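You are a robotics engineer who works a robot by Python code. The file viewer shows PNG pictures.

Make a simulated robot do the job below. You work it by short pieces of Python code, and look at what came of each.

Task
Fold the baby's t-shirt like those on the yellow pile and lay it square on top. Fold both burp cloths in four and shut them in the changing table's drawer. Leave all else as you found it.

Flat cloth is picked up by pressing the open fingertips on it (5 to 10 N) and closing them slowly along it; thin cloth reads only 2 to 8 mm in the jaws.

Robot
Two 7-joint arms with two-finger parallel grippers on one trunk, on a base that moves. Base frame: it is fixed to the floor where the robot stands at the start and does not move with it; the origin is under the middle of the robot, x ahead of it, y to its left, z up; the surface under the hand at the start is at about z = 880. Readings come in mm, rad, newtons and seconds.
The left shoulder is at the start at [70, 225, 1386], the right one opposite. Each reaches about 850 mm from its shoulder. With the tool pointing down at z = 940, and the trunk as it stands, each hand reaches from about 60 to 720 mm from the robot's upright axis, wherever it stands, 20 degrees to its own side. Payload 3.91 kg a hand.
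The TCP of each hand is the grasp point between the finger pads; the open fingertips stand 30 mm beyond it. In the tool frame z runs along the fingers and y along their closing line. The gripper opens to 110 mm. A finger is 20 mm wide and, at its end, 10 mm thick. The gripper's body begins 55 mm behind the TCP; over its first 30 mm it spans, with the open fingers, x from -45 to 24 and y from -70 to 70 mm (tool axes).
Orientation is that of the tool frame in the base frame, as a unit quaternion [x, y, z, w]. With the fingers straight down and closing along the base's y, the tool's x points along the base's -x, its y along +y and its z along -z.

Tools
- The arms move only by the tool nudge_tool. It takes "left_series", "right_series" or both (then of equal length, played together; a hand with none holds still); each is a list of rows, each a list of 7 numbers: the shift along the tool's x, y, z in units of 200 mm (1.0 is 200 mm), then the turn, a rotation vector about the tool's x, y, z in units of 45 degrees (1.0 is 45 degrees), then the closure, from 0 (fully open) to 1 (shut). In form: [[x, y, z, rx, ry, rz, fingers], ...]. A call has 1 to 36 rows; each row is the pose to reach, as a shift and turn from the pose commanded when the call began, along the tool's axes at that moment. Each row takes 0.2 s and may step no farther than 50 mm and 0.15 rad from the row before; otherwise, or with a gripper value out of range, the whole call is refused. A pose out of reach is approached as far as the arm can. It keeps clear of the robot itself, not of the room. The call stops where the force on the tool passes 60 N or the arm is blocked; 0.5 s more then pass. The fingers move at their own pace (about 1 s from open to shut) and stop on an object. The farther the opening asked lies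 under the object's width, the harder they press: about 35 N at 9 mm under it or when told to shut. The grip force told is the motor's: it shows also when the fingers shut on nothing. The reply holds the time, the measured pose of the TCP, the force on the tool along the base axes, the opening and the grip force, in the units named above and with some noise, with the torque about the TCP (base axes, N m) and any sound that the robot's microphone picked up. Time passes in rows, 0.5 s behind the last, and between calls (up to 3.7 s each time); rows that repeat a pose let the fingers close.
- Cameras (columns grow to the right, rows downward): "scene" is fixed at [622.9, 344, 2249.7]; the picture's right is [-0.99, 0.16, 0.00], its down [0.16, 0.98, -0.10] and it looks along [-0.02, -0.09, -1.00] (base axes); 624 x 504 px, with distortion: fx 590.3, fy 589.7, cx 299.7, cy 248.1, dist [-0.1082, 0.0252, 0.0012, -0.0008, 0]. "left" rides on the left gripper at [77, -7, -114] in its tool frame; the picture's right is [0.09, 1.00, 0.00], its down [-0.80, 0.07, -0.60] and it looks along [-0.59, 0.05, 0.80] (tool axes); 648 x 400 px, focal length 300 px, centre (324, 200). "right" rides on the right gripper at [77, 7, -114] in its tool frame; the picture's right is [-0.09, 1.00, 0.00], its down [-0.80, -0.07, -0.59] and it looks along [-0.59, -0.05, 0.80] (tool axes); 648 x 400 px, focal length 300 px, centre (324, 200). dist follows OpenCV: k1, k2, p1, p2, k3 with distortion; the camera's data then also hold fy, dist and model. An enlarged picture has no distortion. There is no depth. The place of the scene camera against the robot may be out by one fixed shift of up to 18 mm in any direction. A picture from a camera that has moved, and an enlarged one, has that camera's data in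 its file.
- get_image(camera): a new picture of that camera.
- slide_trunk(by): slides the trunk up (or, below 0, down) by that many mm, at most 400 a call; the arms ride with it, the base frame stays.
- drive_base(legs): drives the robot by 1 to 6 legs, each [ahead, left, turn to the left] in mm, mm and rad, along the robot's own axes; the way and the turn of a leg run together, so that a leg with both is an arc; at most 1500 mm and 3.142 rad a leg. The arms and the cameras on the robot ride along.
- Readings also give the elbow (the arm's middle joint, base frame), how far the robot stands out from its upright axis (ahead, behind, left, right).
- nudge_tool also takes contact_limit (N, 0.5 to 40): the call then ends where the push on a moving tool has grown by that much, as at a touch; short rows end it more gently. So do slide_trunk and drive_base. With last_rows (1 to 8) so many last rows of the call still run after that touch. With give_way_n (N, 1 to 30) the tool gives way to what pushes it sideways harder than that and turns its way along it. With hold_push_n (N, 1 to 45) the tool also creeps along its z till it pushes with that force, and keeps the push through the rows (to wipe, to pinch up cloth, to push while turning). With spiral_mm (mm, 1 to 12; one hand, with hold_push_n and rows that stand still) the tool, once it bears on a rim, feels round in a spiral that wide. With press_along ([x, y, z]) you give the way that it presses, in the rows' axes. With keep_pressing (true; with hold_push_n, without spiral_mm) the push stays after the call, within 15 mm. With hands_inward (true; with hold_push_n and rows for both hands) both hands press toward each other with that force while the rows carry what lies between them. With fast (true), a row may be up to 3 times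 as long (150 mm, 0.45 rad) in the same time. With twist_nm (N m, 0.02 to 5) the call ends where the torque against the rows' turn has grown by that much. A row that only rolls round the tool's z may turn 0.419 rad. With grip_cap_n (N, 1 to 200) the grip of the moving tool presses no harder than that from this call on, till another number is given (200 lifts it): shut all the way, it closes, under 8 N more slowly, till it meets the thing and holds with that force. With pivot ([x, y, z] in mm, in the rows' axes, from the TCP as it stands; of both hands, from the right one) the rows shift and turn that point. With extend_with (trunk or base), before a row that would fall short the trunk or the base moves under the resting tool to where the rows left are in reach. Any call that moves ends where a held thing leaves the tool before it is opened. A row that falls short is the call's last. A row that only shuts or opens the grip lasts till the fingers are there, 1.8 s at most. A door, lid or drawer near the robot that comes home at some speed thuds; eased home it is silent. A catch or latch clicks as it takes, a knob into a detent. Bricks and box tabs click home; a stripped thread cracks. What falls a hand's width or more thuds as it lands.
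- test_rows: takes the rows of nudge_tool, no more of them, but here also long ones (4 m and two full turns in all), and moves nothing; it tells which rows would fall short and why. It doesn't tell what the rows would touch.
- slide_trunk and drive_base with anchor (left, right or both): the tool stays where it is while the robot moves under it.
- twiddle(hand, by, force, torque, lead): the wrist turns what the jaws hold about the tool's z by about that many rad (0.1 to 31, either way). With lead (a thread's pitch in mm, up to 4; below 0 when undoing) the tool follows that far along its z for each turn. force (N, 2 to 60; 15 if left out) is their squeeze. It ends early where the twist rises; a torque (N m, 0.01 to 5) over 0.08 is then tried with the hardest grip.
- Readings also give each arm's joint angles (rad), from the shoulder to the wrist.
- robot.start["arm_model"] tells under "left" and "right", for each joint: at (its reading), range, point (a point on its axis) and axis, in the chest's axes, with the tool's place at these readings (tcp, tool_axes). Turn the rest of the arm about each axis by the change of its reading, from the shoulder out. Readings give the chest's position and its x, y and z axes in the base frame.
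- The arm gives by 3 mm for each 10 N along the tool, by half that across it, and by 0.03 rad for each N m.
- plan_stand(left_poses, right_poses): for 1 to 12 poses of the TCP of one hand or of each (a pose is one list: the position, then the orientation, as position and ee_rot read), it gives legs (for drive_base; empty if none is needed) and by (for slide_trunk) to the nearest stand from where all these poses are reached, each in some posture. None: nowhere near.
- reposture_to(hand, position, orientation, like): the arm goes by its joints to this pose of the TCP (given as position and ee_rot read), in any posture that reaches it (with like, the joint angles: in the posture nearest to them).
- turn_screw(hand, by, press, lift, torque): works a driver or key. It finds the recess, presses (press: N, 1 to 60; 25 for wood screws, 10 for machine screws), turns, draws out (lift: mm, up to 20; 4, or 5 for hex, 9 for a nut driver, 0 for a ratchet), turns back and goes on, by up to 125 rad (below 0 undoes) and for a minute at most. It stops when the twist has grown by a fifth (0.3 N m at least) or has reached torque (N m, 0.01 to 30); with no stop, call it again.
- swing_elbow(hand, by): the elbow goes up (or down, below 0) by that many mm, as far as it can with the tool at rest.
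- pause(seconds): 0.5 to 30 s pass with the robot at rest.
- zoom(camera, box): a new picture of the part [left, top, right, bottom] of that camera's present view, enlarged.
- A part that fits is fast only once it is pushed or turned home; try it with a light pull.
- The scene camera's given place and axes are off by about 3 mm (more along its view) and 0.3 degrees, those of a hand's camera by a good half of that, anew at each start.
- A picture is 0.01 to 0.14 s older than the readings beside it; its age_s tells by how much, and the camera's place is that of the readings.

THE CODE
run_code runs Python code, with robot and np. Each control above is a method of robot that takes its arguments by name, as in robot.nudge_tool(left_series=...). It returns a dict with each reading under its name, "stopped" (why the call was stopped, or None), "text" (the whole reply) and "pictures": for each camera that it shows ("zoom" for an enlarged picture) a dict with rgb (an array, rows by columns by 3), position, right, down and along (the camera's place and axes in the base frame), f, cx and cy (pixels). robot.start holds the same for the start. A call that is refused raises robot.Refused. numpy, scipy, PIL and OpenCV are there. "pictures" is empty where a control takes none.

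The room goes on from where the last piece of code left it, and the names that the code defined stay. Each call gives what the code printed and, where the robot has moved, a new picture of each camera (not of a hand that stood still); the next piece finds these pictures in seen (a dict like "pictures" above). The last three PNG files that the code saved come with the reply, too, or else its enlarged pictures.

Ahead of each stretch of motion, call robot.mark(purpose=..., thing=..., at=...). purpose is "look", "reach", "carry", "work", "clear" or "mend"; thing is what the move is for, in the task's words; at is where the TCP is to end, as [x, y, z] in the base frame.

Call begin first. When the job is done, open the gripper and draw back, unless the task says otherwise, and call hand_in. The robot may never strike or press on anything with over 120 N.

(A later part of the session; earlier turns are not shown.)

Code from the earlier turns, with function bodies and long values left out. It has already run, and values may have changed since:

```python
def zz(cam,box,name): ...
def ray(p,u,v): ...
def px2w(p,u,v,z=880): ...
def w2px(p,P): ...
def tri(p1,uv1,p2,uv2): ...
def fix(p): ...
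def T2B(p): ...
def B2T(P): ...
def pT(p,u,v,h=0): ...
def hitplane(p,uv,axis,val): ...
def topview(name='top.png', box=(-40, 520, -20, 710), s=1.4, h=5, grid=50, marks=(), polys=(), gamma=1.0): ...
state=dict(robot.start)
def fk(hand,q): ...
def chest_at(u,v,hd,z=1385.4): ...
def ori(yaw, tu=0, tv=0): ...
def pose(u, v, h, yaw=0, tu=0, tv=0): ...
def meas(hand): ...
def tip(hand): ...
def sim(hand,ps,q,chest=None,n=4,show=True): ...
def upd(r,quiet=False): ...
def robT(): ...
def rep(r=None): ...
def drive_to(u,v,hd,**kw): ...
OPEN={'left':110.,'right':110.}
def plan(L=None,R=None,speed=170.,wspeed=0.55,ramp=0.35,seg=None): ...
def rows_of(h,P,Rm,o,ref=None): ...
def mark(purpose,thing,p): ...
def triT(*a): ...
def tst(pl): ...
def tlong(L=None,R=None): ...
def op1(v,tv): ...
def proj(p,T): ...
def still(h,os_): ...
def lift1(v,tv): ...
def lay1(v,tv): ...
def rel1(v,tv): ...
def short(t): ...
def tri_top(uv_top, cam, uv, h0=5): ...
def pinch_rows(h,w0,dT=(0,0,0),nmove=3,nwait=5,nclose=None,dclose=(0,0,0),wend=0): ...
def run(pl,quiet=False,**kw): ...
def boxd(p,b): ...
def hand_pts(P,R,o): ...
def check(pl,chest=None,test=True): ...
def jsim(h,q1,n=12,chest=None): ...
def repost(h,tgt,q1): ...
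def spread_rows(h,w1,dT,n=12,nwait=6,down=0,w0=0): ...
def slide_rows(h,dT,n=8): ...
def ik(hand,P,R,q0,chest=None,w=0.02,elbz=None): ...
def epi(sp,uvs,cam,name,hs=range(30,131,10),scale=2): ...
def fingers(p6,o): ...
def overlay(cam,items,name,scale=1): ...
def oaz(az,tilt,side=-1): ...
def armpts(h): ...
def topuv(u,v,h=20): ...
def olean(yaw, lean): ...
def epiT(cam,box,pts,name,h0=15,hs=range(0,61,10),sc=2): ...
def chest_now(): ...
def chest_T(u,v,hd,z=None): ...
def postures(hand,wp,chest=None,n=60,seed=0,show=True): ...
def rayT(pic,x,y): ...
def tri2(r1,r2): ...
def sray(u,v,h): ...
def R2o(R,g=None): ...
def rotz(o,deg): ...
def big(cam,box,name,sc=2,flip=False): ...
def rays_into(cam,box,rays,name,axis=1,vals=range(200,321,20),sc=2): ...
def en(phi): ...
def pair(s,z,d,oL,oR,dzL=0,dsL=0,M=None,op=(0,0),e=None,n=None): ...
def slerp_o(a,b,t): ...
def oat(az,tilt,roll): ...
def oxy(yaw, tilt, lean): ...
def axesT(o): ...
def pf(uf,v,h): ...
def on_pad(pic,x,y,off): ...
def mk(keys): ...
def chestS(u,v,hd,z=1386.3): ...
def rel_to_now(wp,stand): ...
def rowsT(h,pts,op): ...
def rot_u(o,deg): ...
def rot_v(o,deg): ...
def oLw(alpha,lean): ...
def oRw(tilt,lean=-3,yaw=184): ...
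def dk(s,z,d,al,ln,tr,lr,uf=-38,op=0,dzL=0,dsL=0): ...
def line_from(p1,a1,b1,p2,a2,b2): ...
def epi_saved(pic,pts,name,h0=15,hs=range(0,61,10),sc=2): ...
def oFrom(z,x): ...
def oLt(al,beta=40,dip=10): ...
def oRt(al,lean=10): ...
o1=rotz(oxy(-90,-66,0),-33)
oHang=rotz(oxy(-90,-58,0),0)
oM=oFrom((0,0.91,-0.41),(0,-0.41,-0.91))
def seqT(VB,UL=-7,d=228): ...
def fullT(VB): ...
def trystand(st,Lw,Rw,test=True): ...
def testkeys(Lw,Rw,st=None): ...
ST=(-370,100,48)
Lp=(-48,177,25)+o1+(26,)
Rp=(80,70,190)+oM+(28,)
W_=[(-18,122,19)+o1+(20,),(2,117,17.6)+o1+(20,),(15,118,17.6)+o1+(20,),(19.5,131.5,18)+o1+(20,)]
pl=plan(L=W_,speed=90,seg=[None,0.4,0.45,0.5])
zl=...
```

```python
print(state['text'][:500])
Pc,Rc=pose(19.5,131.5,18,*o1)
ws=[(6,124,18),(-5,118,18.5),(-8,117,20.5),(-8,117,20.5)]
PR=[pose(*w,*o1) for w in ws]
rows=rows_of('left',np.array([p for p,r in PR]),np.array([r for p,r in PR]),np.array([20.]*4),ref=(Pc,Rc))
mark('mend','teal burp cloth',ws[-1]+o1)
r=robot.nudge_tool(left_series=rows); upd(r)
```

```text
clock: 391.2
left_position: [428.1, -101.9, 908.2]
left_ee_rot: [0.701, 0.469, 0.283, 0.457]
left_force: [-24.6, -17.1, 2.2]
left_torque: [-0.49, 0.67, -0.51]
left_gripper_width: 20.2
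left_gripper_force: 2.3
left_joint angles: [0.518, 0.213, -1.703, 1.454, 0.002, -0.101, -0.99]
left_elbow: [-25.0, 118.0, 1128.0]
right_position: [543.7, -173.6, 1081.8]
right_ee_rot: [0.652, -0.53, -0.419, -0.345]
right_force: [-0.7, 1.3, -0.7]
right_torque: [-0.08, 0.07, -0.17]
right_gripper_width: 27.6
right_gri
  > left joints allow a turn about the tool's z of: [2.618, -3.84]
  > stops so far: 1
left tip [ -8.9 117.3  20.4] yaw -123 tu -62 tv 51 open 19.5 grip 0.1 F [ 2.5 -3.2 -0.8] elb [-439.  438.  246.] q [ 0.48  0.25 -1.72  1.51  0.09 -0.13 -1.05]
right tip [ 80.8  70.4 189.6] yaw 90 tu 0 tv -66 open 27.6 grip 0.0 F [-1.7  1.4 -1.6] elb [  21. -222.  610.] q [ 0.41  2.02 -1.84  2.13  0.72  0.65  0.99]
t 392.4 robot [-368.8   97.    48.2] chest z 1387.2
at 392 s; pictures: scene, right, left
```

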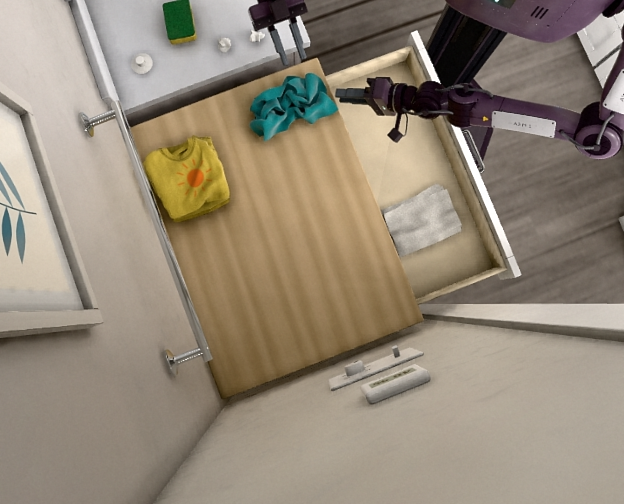

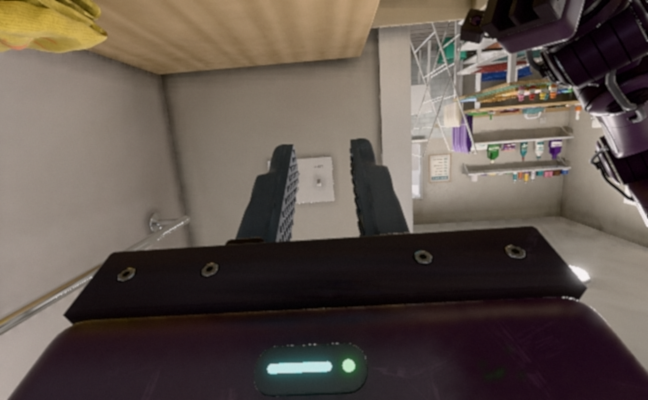

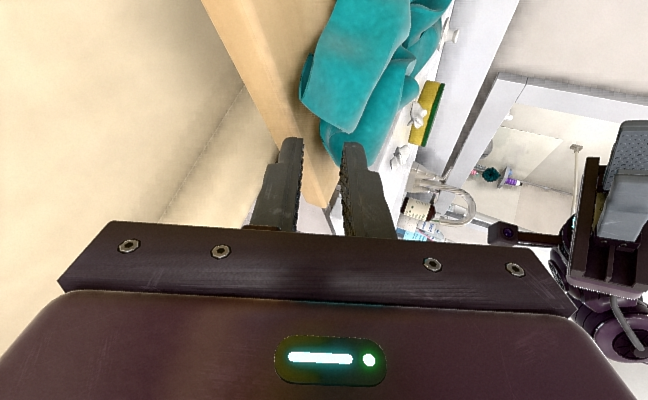

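```python
W_=[(-1,109,20.2)+o1+(20,),(15,109,19.9)+o1+(20,),(19.5,131,20)+o1+(20,)]
pl=plan(L=W_,speed=25)
if check(pl):
    mark('reach','teal burp cloth',W_[-1])
    r=run(pl,contact_limit=8); print(r['stopped'])
    zl=big('left',[174,0,474,230],'l.png')
    topview('teal.png',box=(-60,120,60,220),s=5,h=14,grid=20,gamma=0.8)
```

```text
left 12 rows; err [0. 0.] table 1000000000 {} end elbow [-418.  435.  250.] q [ 0.52  0.2  -1.69  1.43  0.04 -0.09 -1.01]
between arms (178, 'hand', 'hand', 6)
every row is in reach
  > left joints allow a turn about the tool's z of: [2.793, -3.491]
  > stops so far: 1
left tip [ 19.2 130.7  20.8] yaw -123 tu -62 tv 51 open 19.5 grip 0.1 F [ 3.  -4.1 -0.3] elb [-422.  436.  249.] q [ 0.52  0.2  -1.69  1.44  0.04 -0.1  -1.02]
right tip [ 80.3  70.5 189.7] yaw 91 tu 1 tv -66 open 27.6 grip 0.1 F [-1.8  1.2 -1.7] elb [  21. -222.  610.] q [ 0.41  2.02 -1.84  2.13  0.72  0.65  0.99]
t 395.2 robot [-368.8   96.9   48.2] chest z 1387.2
None
at 395 s; pictures: scene, left, l.png, teal.png
```

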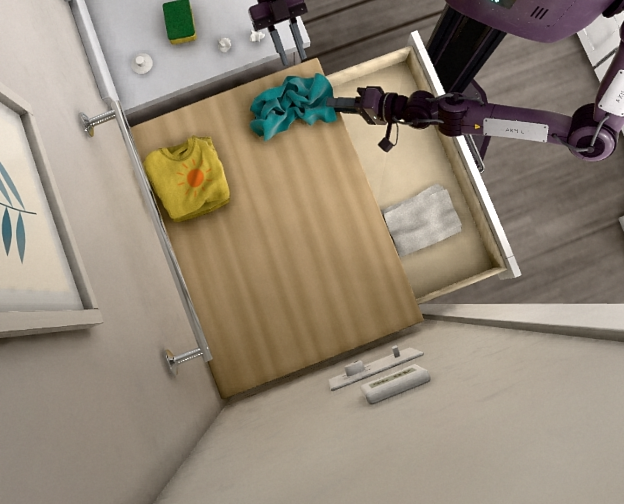

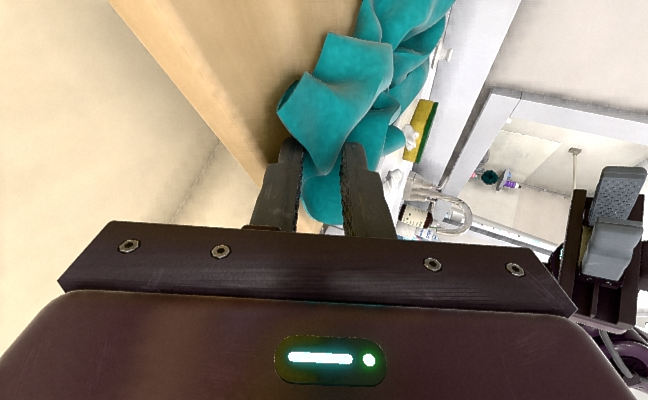

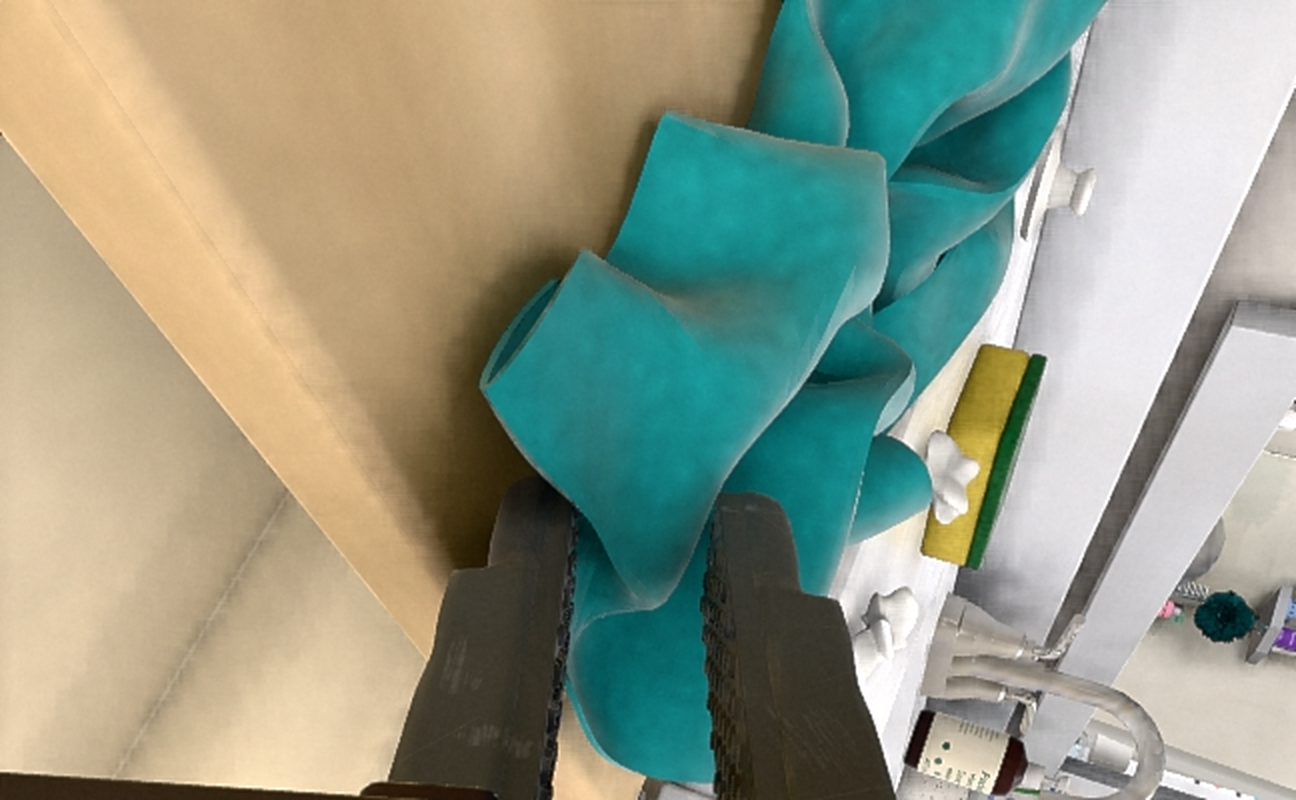

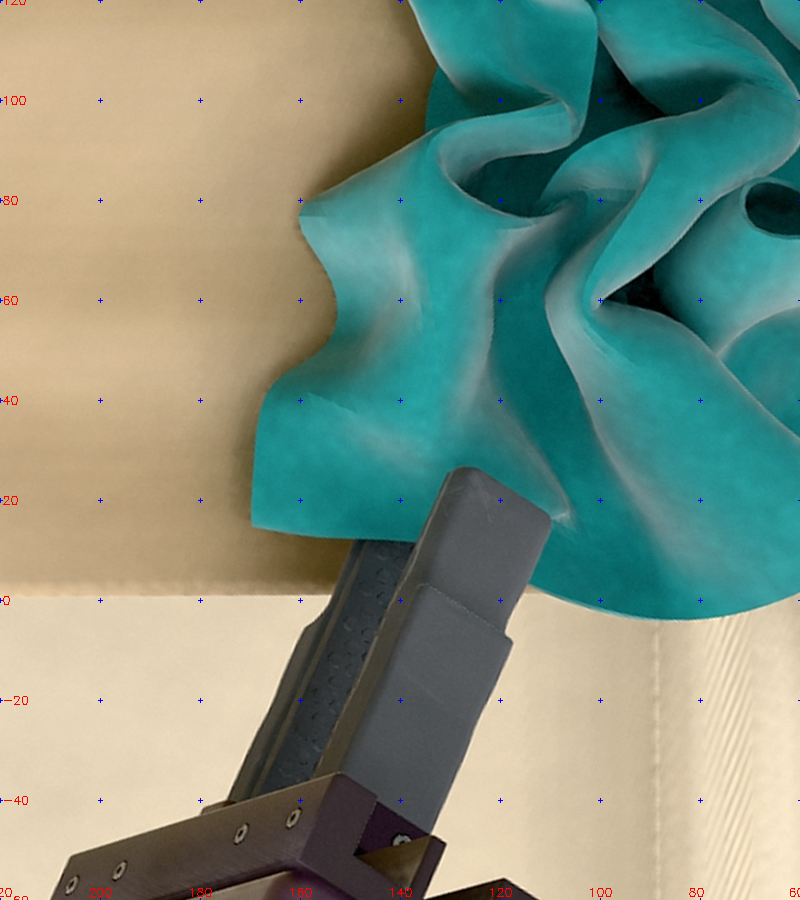

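```python
print('c1',tri2(rayT(zl,483/2,388/2),sray(14.5,169.5,14)))
print('edge',tri2(rayT(zl,583/2,251/2),sray(41,167,14)))
```

```text
c1 (array([ 13.26, 167.38,   5.31]), np.float64(0.7760226688705347))
edge (array([ 39.88, 164.98,   6.57]), np.float64(0.1282483164400801))
at 395 s; pictures: none, as the robot has not moved
```

```python
rows=rowsT('left',[(0,0,-1),(0,0,-3),(0,0,-5)],0)
rows[0][6]=1-13/110; rows[1][6]=1-7/110; rows[2][6]=1.0
rows+= [rows[-1]]*3
mark('work','teal burp cloth',(-22,134,8)+o1)
r=robot.nudge_tool(left_series=[[float(x) for x in q] for q in rows]); upd(r,True); OPEN['left']=0
print(state['left_gripper_width'],state['left_gripper_force'])
if state['left_gripper_width']>0.9:
    pl=plan(L=[(-6,132,15)+o1+(0,),(-23,132,10)+o1+(0,)],speed=70)
    run(pl)
zl=big('left',[174,0,474,230],'l.png')
topview('teal.png',box=(-80,120,60,220),s=5,h=8,grid=20,gamma=0.8);
```

```text
2.0 35.0
  > left joints allow a turn about the tool's z of: [2.618, -4.189]
  > stops so far: 1
left tip [-22.9 132.2  10.1] yaw -123 tu -62 tv 51 open 2.0 grip 35.2 F [ 3.4 -1.5  1.1] elb [-450.  447.  248.] q [ 0.48  0.3  -1.74  1.52  0.11 -0.09 -1.05]
right tip [ 80.3  70.5 189.7] yaw 91 tu 1 tv -66 open 27.6 grip 0.0 F [-1.8  1.2 -1.6] elb [  21. -222.  610.] q [ 0.41  2.02 -1.84  2.13  0.72  0.65  0.99]
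t 398.2 robot [-368.9   96.9   48.2] chest z 1386.8
at 398 s; pictures: scene, left, l.png, teal.png
```

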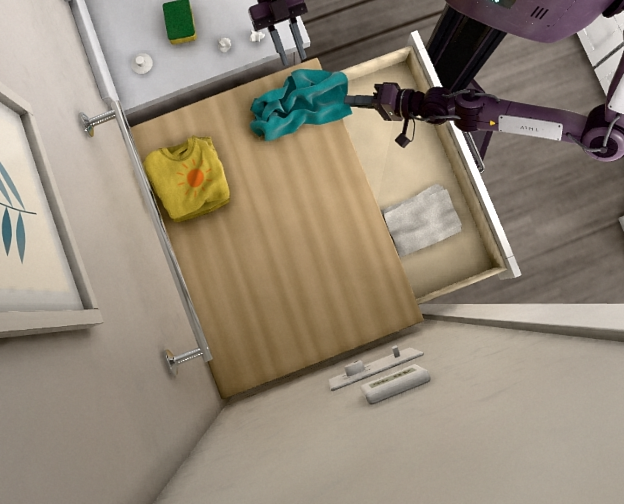

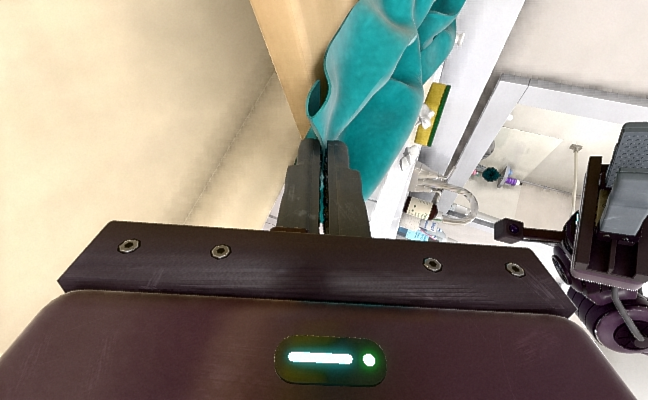

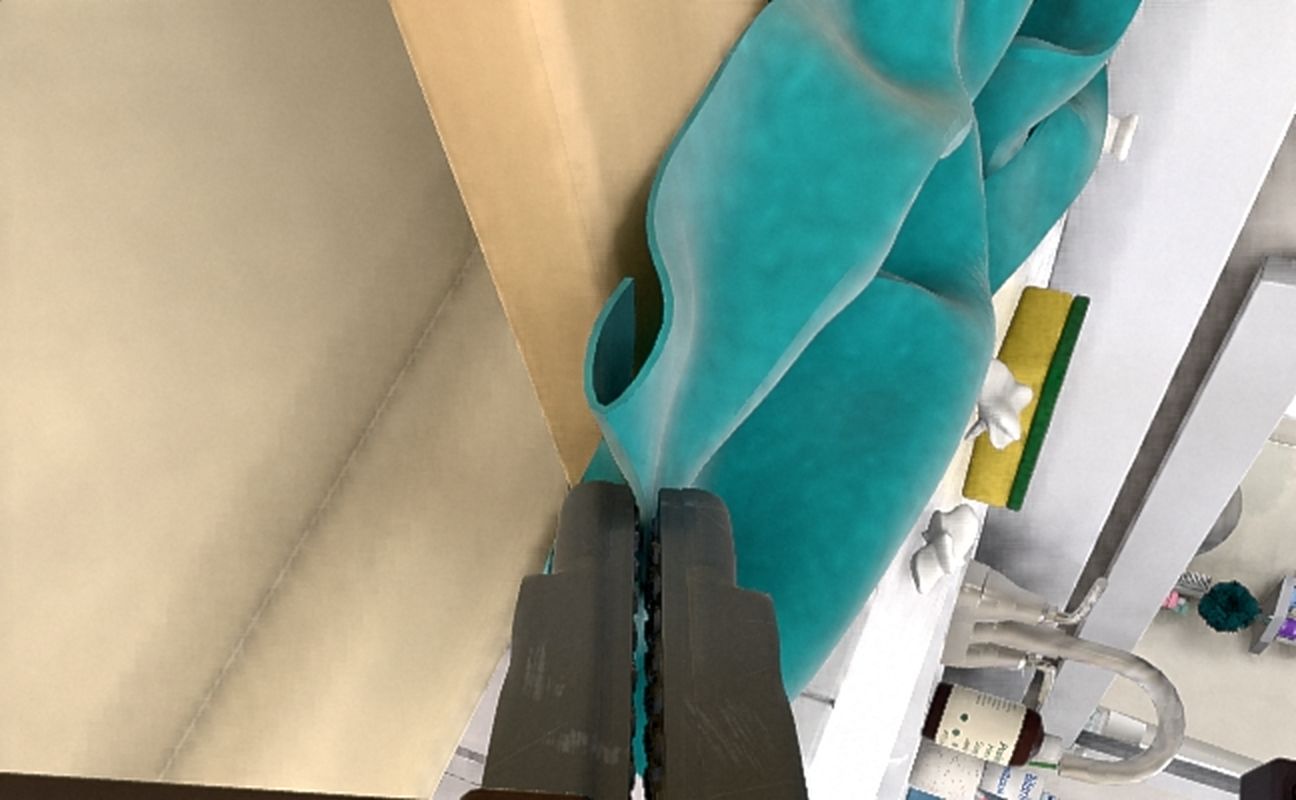

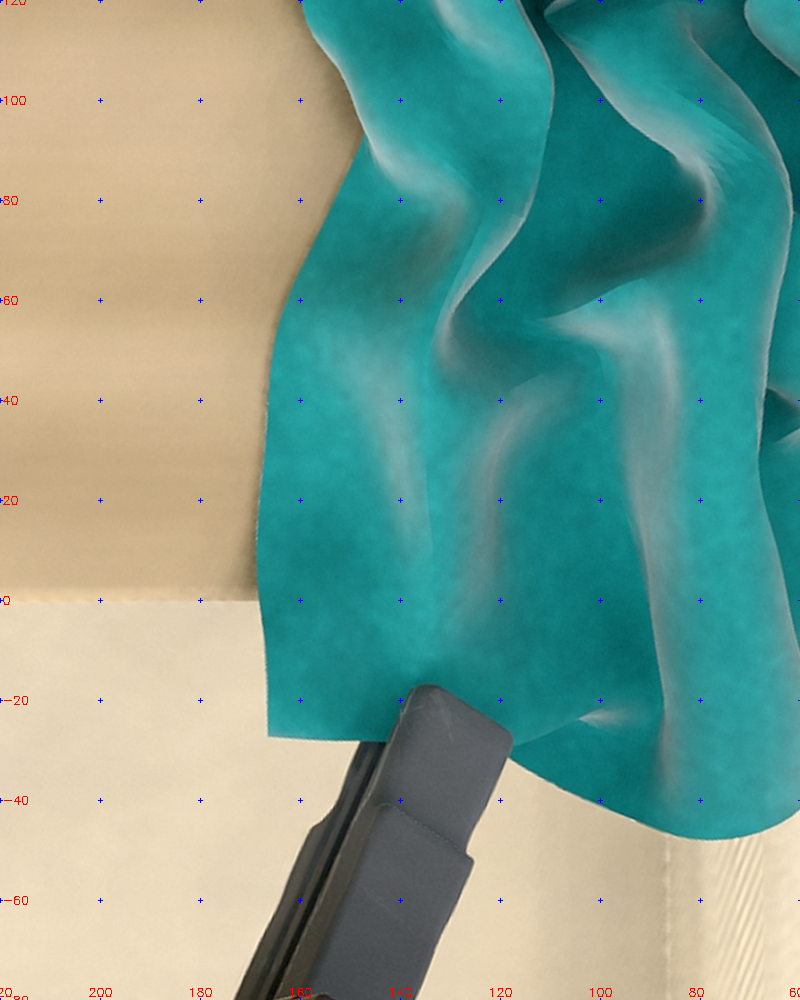

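```python
topview('teal.png',box=(-80,240,-10,200),s=4,h=15,grid=20,gamma=0.8);
zl=big('left',[0,0,648,400],'l.png')
```

```text
at 398 s; pictures: teal.png, l.png
```

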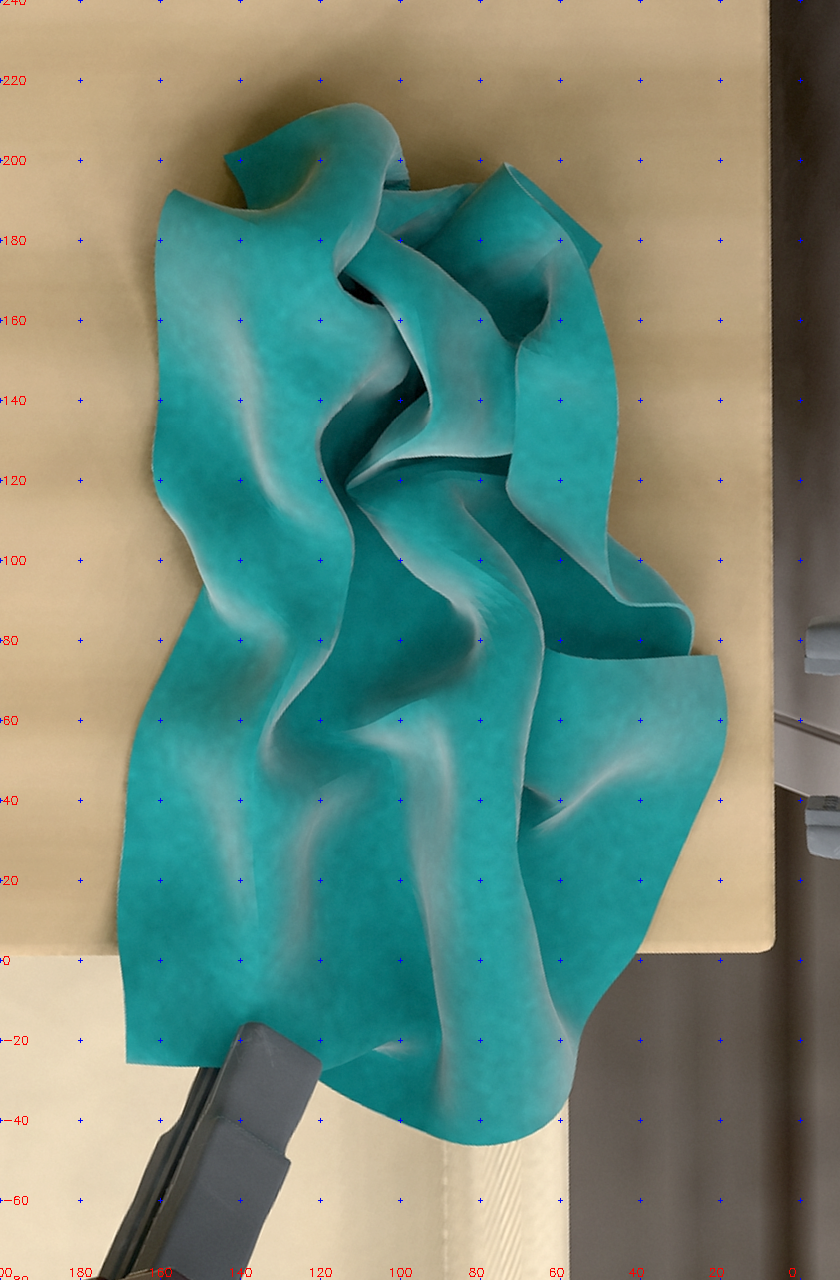

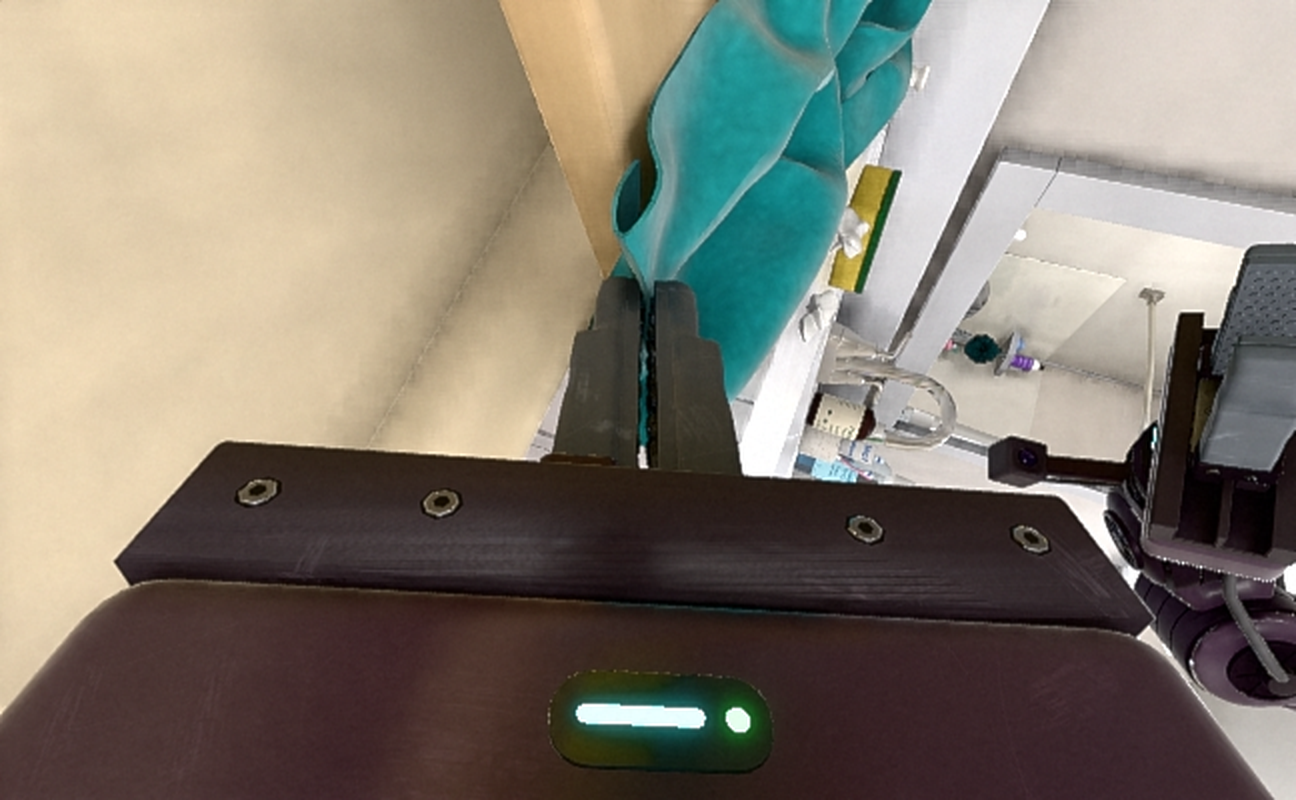

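```python
W_=[(5,165,130)+slerp_o(o1,oHang,.3)+(0,),(35,260,320)+slerp_o(o1,oHang,.8)+(0,),(50,320,392)+oHang+(0,)]
pl=plan(L=W_,speed=170,ramp=0.7)
if check(pl):
    mark('carry','teal burp cloth',W_[-1])
    run(pl)
    zl=big('left',[0,0,648,400],'l.png'); zr=big('right',[0,0,648,400],'r.png')
    zs=big('scene',[240,40,440,230],'s.png')
```

```text
left 17 rows; err [0.1 0. ] table 455 {} end elbow [-343.  555.  440.] q [ 1.3   0.28 -1.13  2.09 -1.21 -0.78  0.56]
between arms (179, 'hand', 'hand', 5)
every row is in reach
  > left joints allow a turn about the tool's z of: [4.538, -2.618]
  > stops so far: 1
left tip [ 49.1 319.1 392.2] yaw -90 tu -58 tv 0 open 2.0 grip 35.4 F [ 2.2 -1.1  1.1] elb [-326.  502.  353.] q [ 0.98  0.09 -0.84  2.06 -1.47 -0.97  0.41]
right tip [ 80.5  70.2 189.7] yaw 90 tu 0 tv -66 open 27.6 grip 0.1 F [-1.8  1.5 -1. ] elb [  21. -222.  610.] q [ 0.41  2.02 -1.84  2.14  0.72  0.65  0.99]
t 402.7 robot [-368.9   96.9   48.2] chest z 1386.7
at 404 s; pictures: scene, left, l.png, r.png, s.png
```

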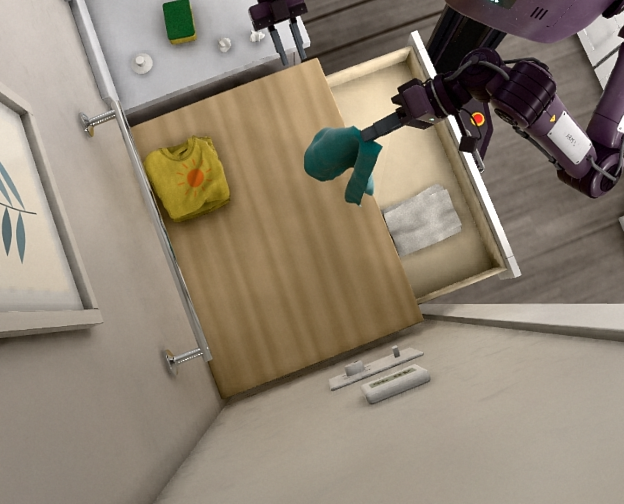

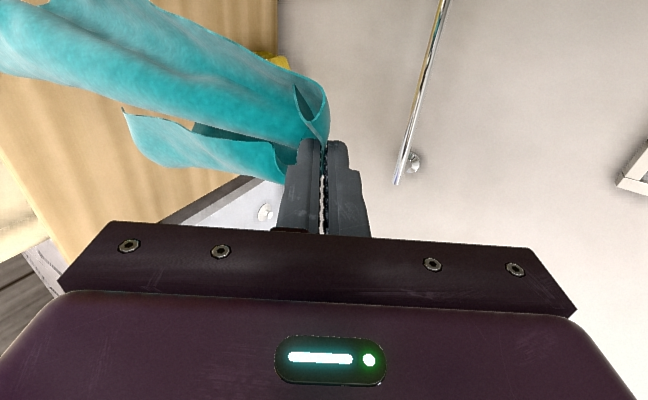

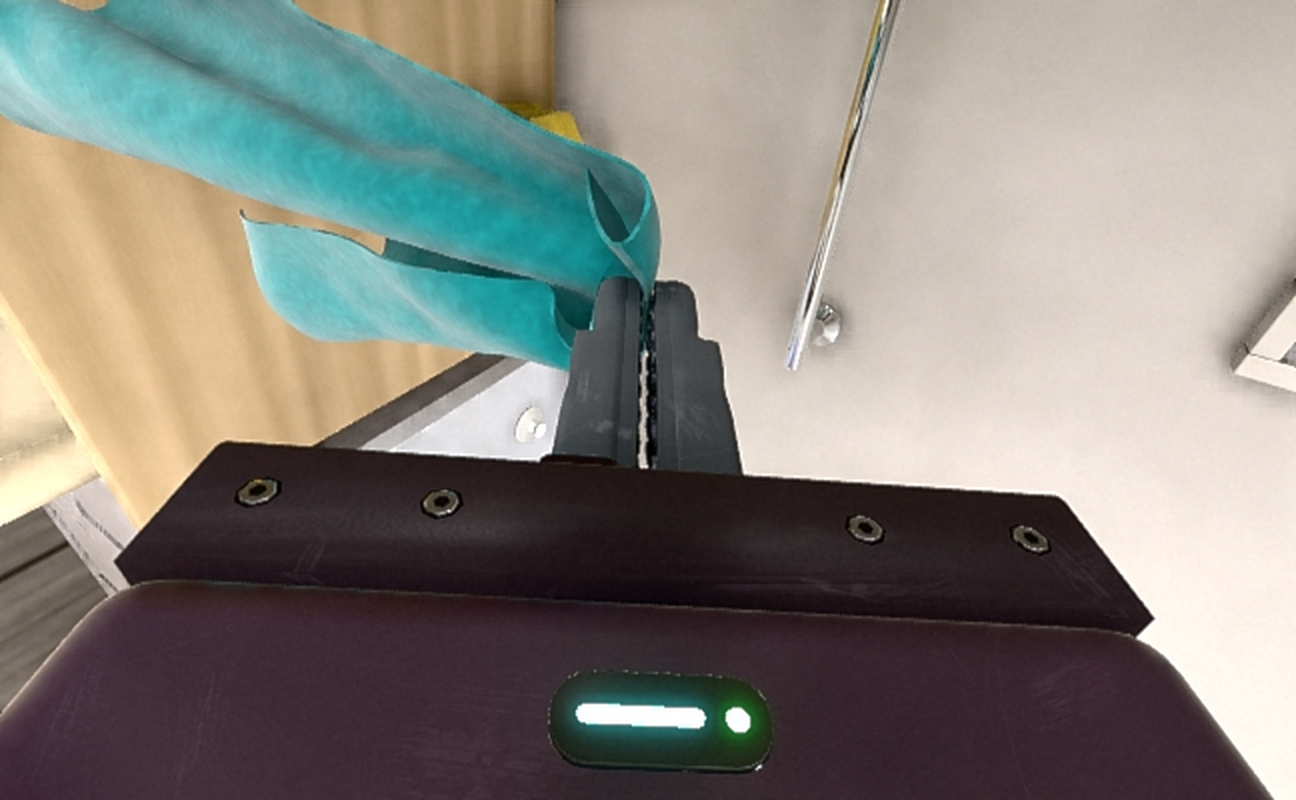

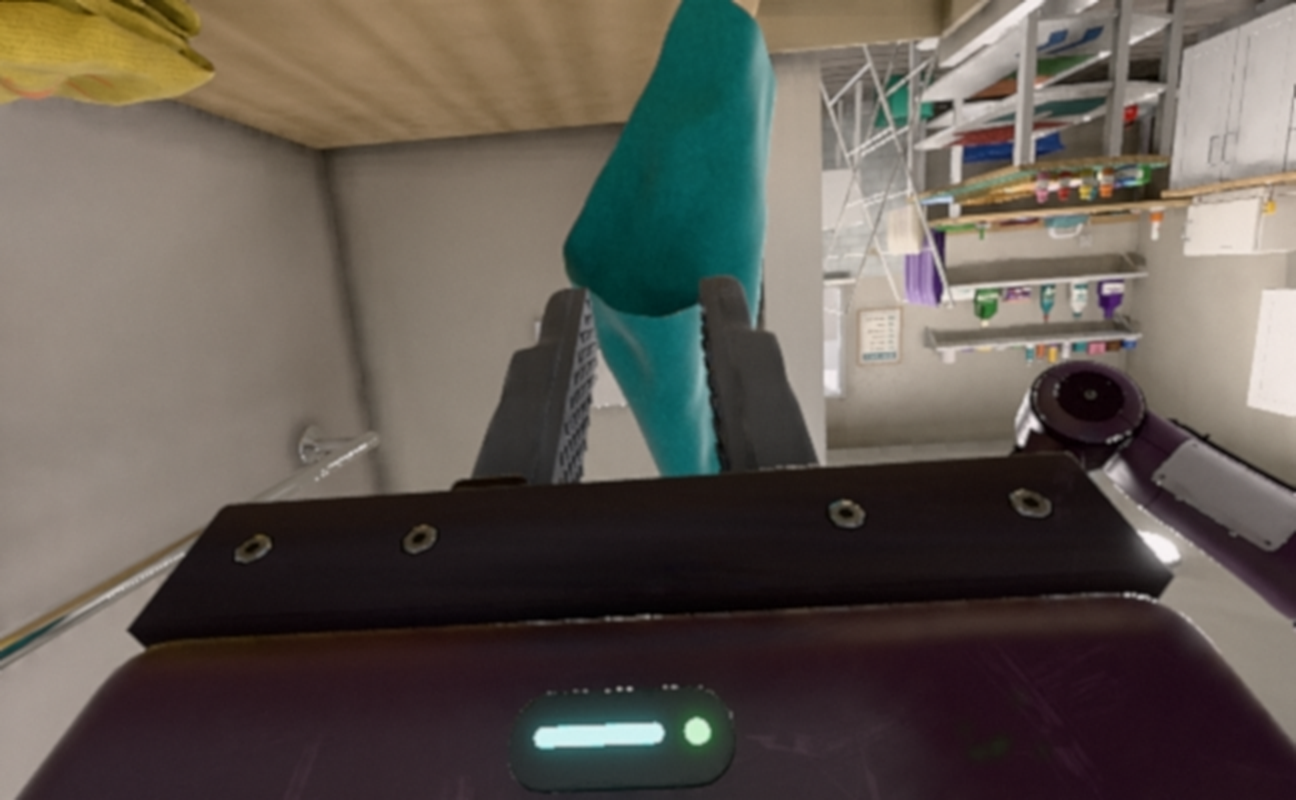

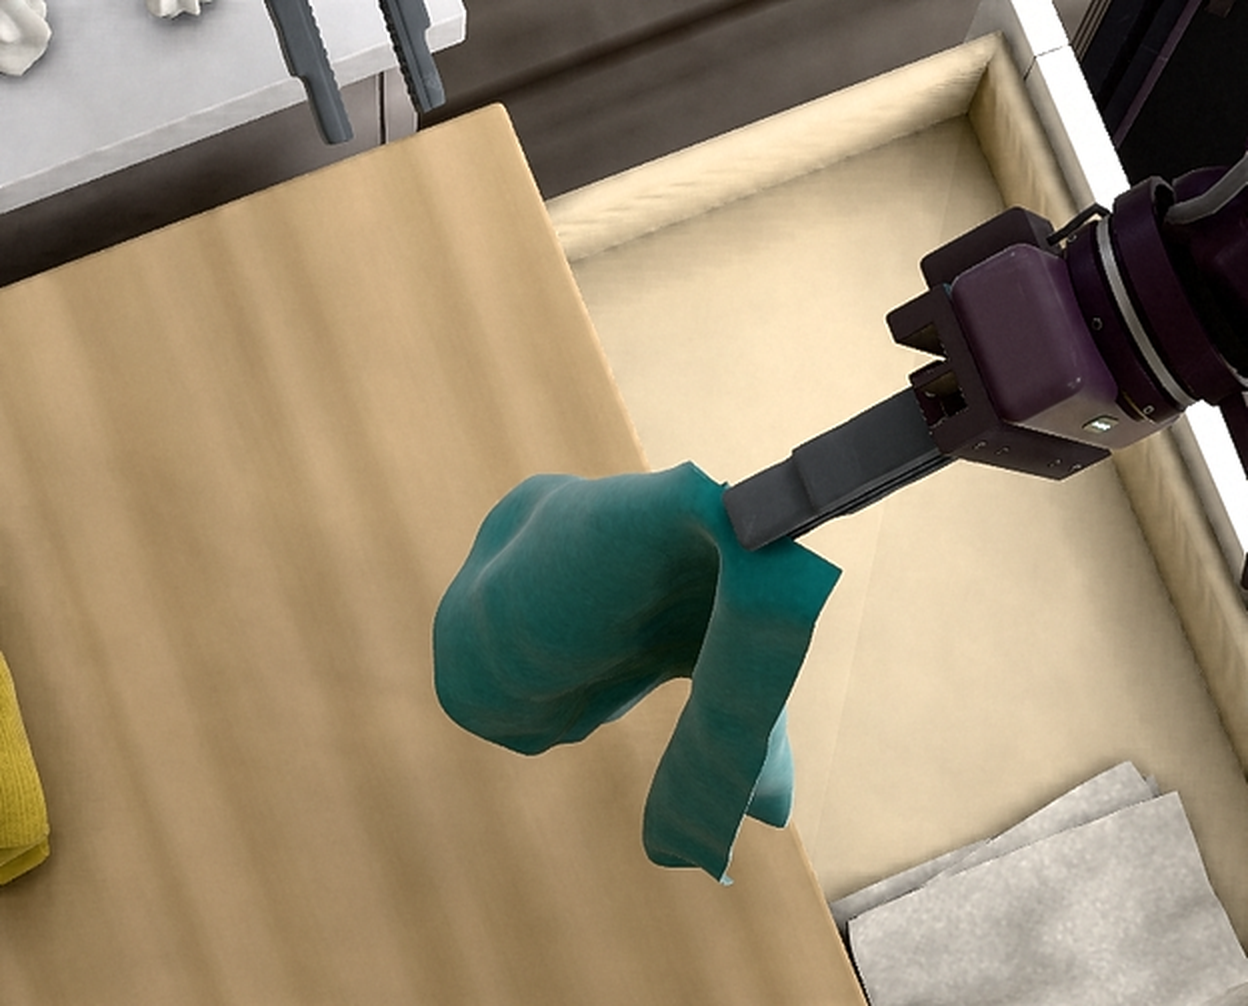

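```python
zl2=big('left',[90,40,340,200],'l.png'); zr2=big('right',[250,0,450,250],'r.png')
c,d=rayT(zl,243/2,210/2)
rays_into('scene',[280,100,400,210],[(c,d)],'s.png',axis=2,vals=range(100,261,20))
```

```text
0 [array([ 92., 261., 100.]), array([ 73., 276., 140.]), array([ 54., 291., 180.]), array([ 36., 306., 220.]), array([ 17., 321., 260.])]
at 405 s; pictures: l.png, r.png, s.png
```

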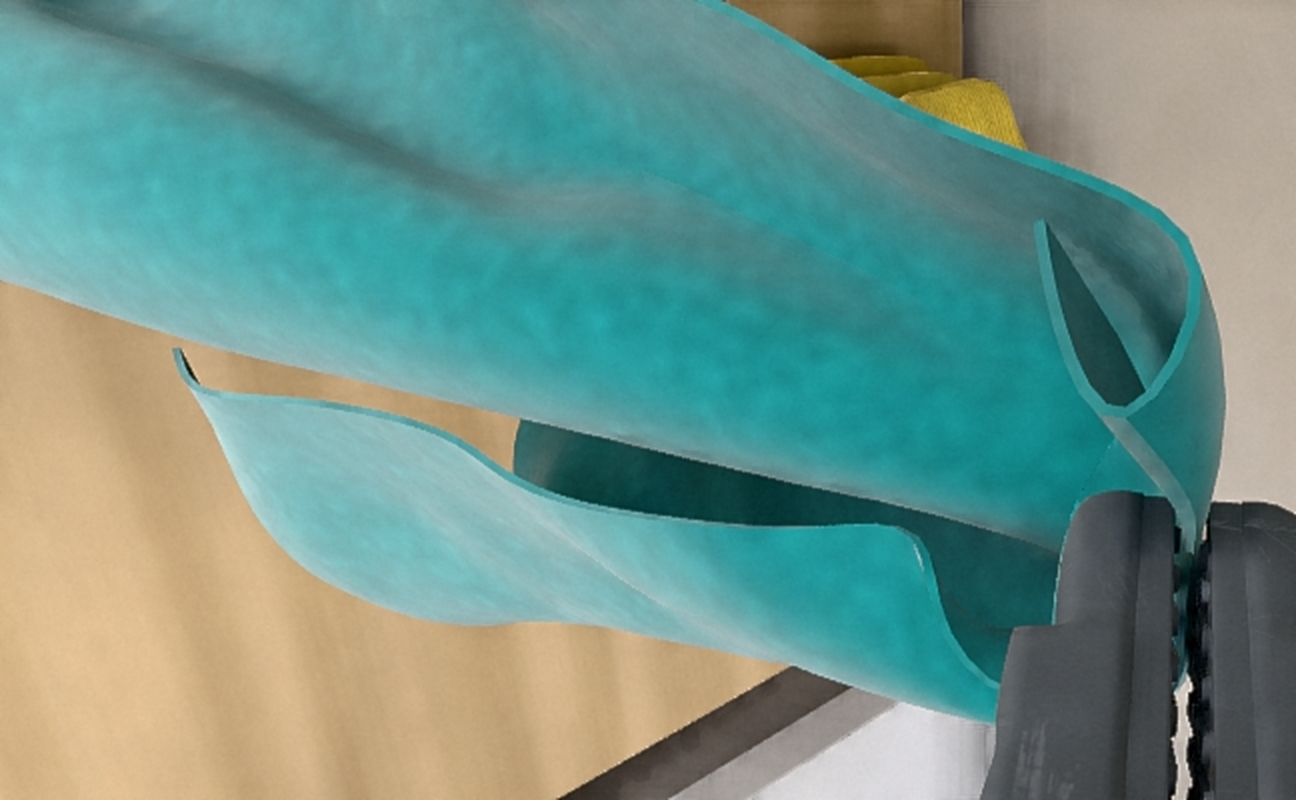

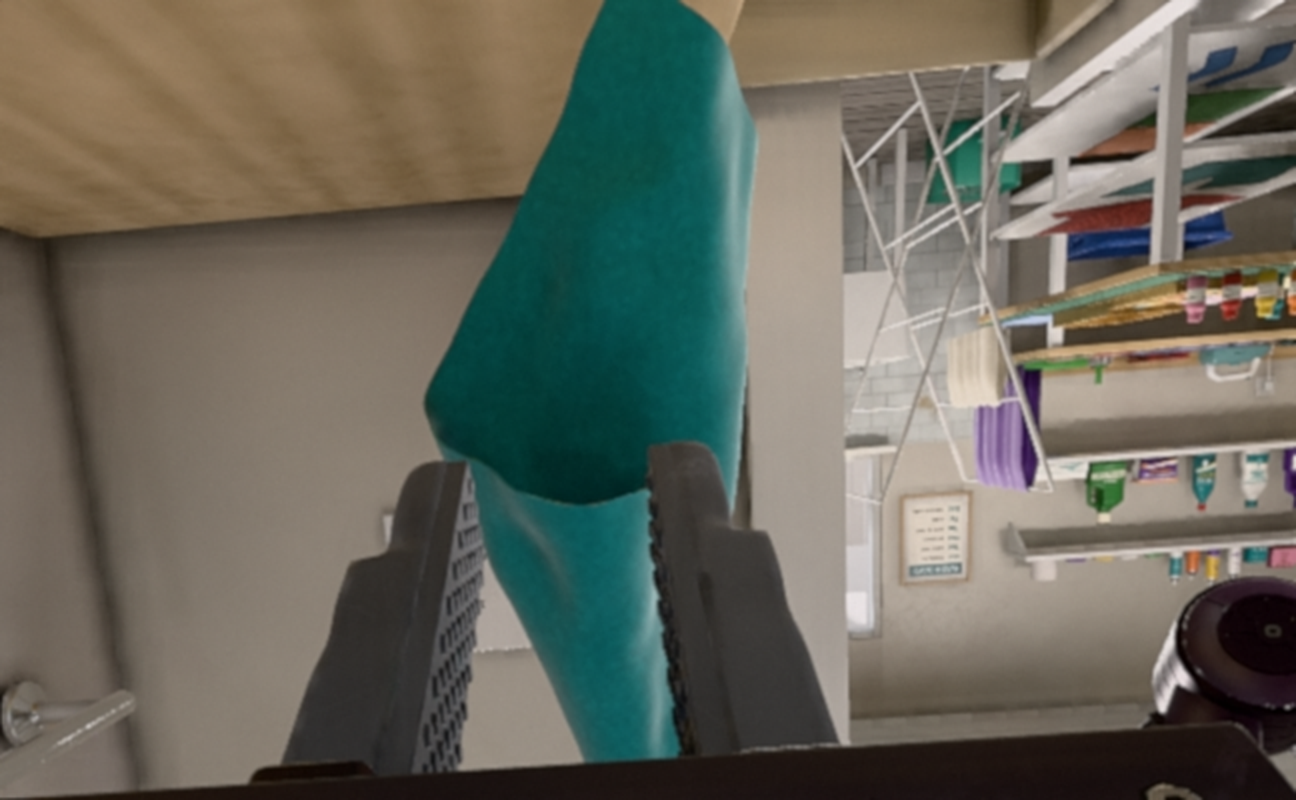

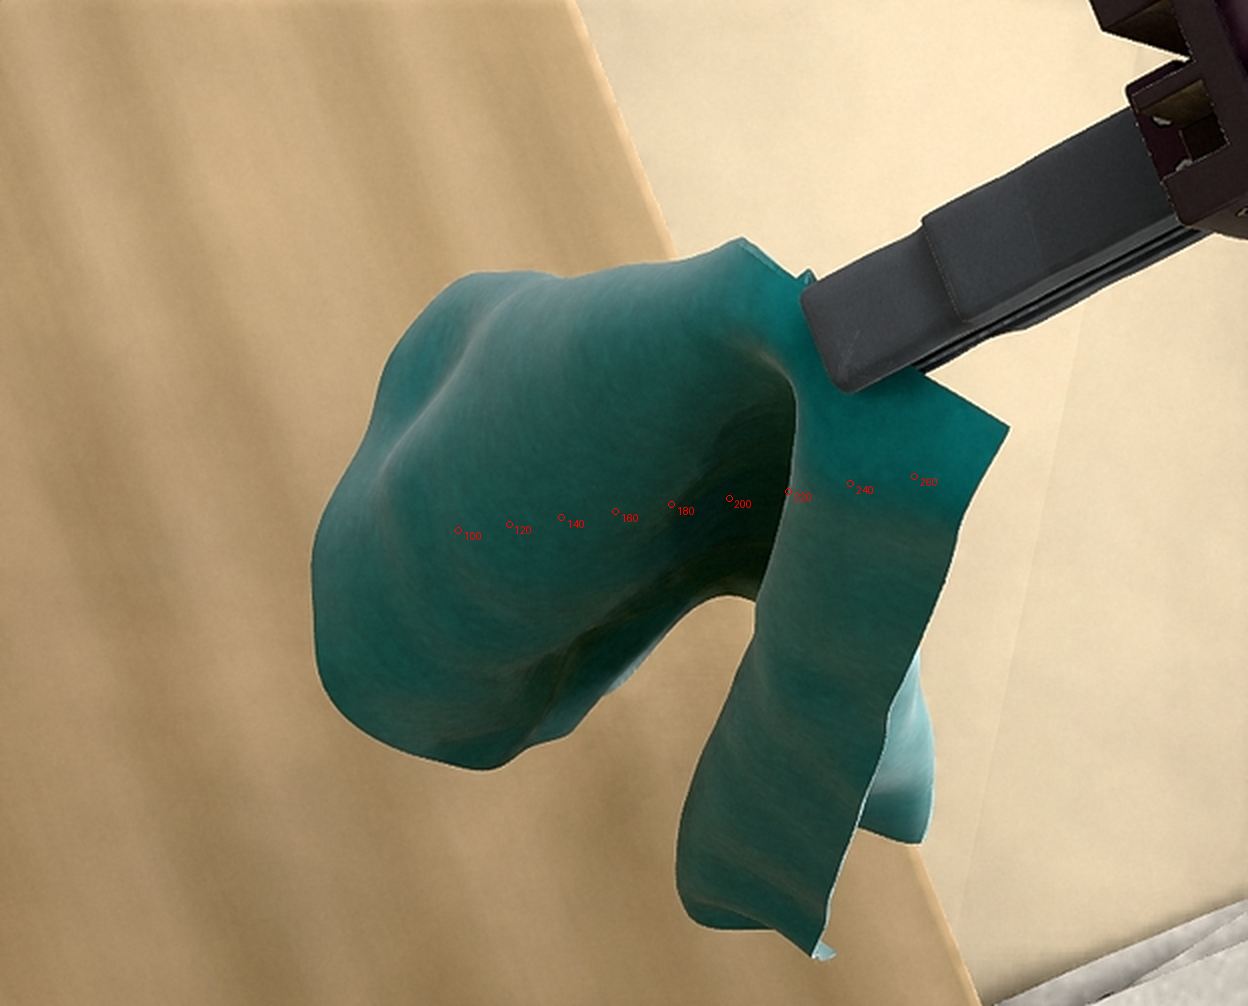

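```python
def oAz(az,tilt,cam):
    a=np.radians(az); t=np.radians(tilt); z=np.array([np.cos(a)*np.sin(t),np.sin(a)*np.sin(t),-np.cos(t)])
    return oFrom(z,(0,0,1) if cam=='up' else (0,0,-1))
oH2=oAz(25,58,'up'); oM2=oAz(58,72,'down')
Lw=[(100,350,400)+slerp_o(oHang,oH2,.5)+(0,),(150,380,402)+oH2+(0,)]
Rw=[(62,160,185)+slerp_o(oM,oM2,.5)+(30,),(45,255,185)+oM2+(34,)]
pl=plan(L=Lw,R=Rw,speed=120,wspeed=0.7,ramp=0.6)
if check(pl):
    print(testkeys(Lw,Rw+[]))
    mark('reach','teal burp cloth',(112,366,168)+oM2)
    run(pl)
    zl=big('left',[0,0,648,400],'l.png'); zr=big('right',[0,0,648,400],'r.png')
    zs=big('scene',[220,80,420,260],'s.png')
```

```text
left 13 rows; err [0. 0.] table 409 {} end elbow [-270.  490.  599.] q [ 1.88 -0.04 -1.62  1.59 -1.14 -0.65 -0.41]
right 13 rows; err [0. 0.] table 135 {} end elbow [  80. -164.  401.] q [ 0.33  1.26 -1.75  2.36  1.23 -0.36  0.54]
between arms (205, 'hand', 'hand', 12)
every row is in reach
every row is in reach
  > left joints allow a turn about the tool's z of: [2.618, -6.109]
  > right joints allow a turn about the tool's z of: [2.443, -3.491]
  > stops so far: 1
left tip [150.  380.5 402.1] yaw -155 tu -55 tv -34 open 2.0 grip 34.6 F [ 1.5 -1.1  0.7] elb [-271.  497.  580.] q [ 1.81 -0.04 -1.55  1.58 -1.19 -0.7  -0.45]
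right tip [ 44.9 255.  185. ] yaw 59 tu -59 tv -69 open 33.6 grip 0.0 F [-0.4  1.3 -1.8] elb [  84. -153.  406.] q [ 0.46  1.26 -1.9   2.36  1.28 -0.37  0.54]
t 408.5 robot [-368.9   96.9   48.2] chest z 1386.3
at 410 s; pictures: scene, right, left, l.png, r.png, s.png
```

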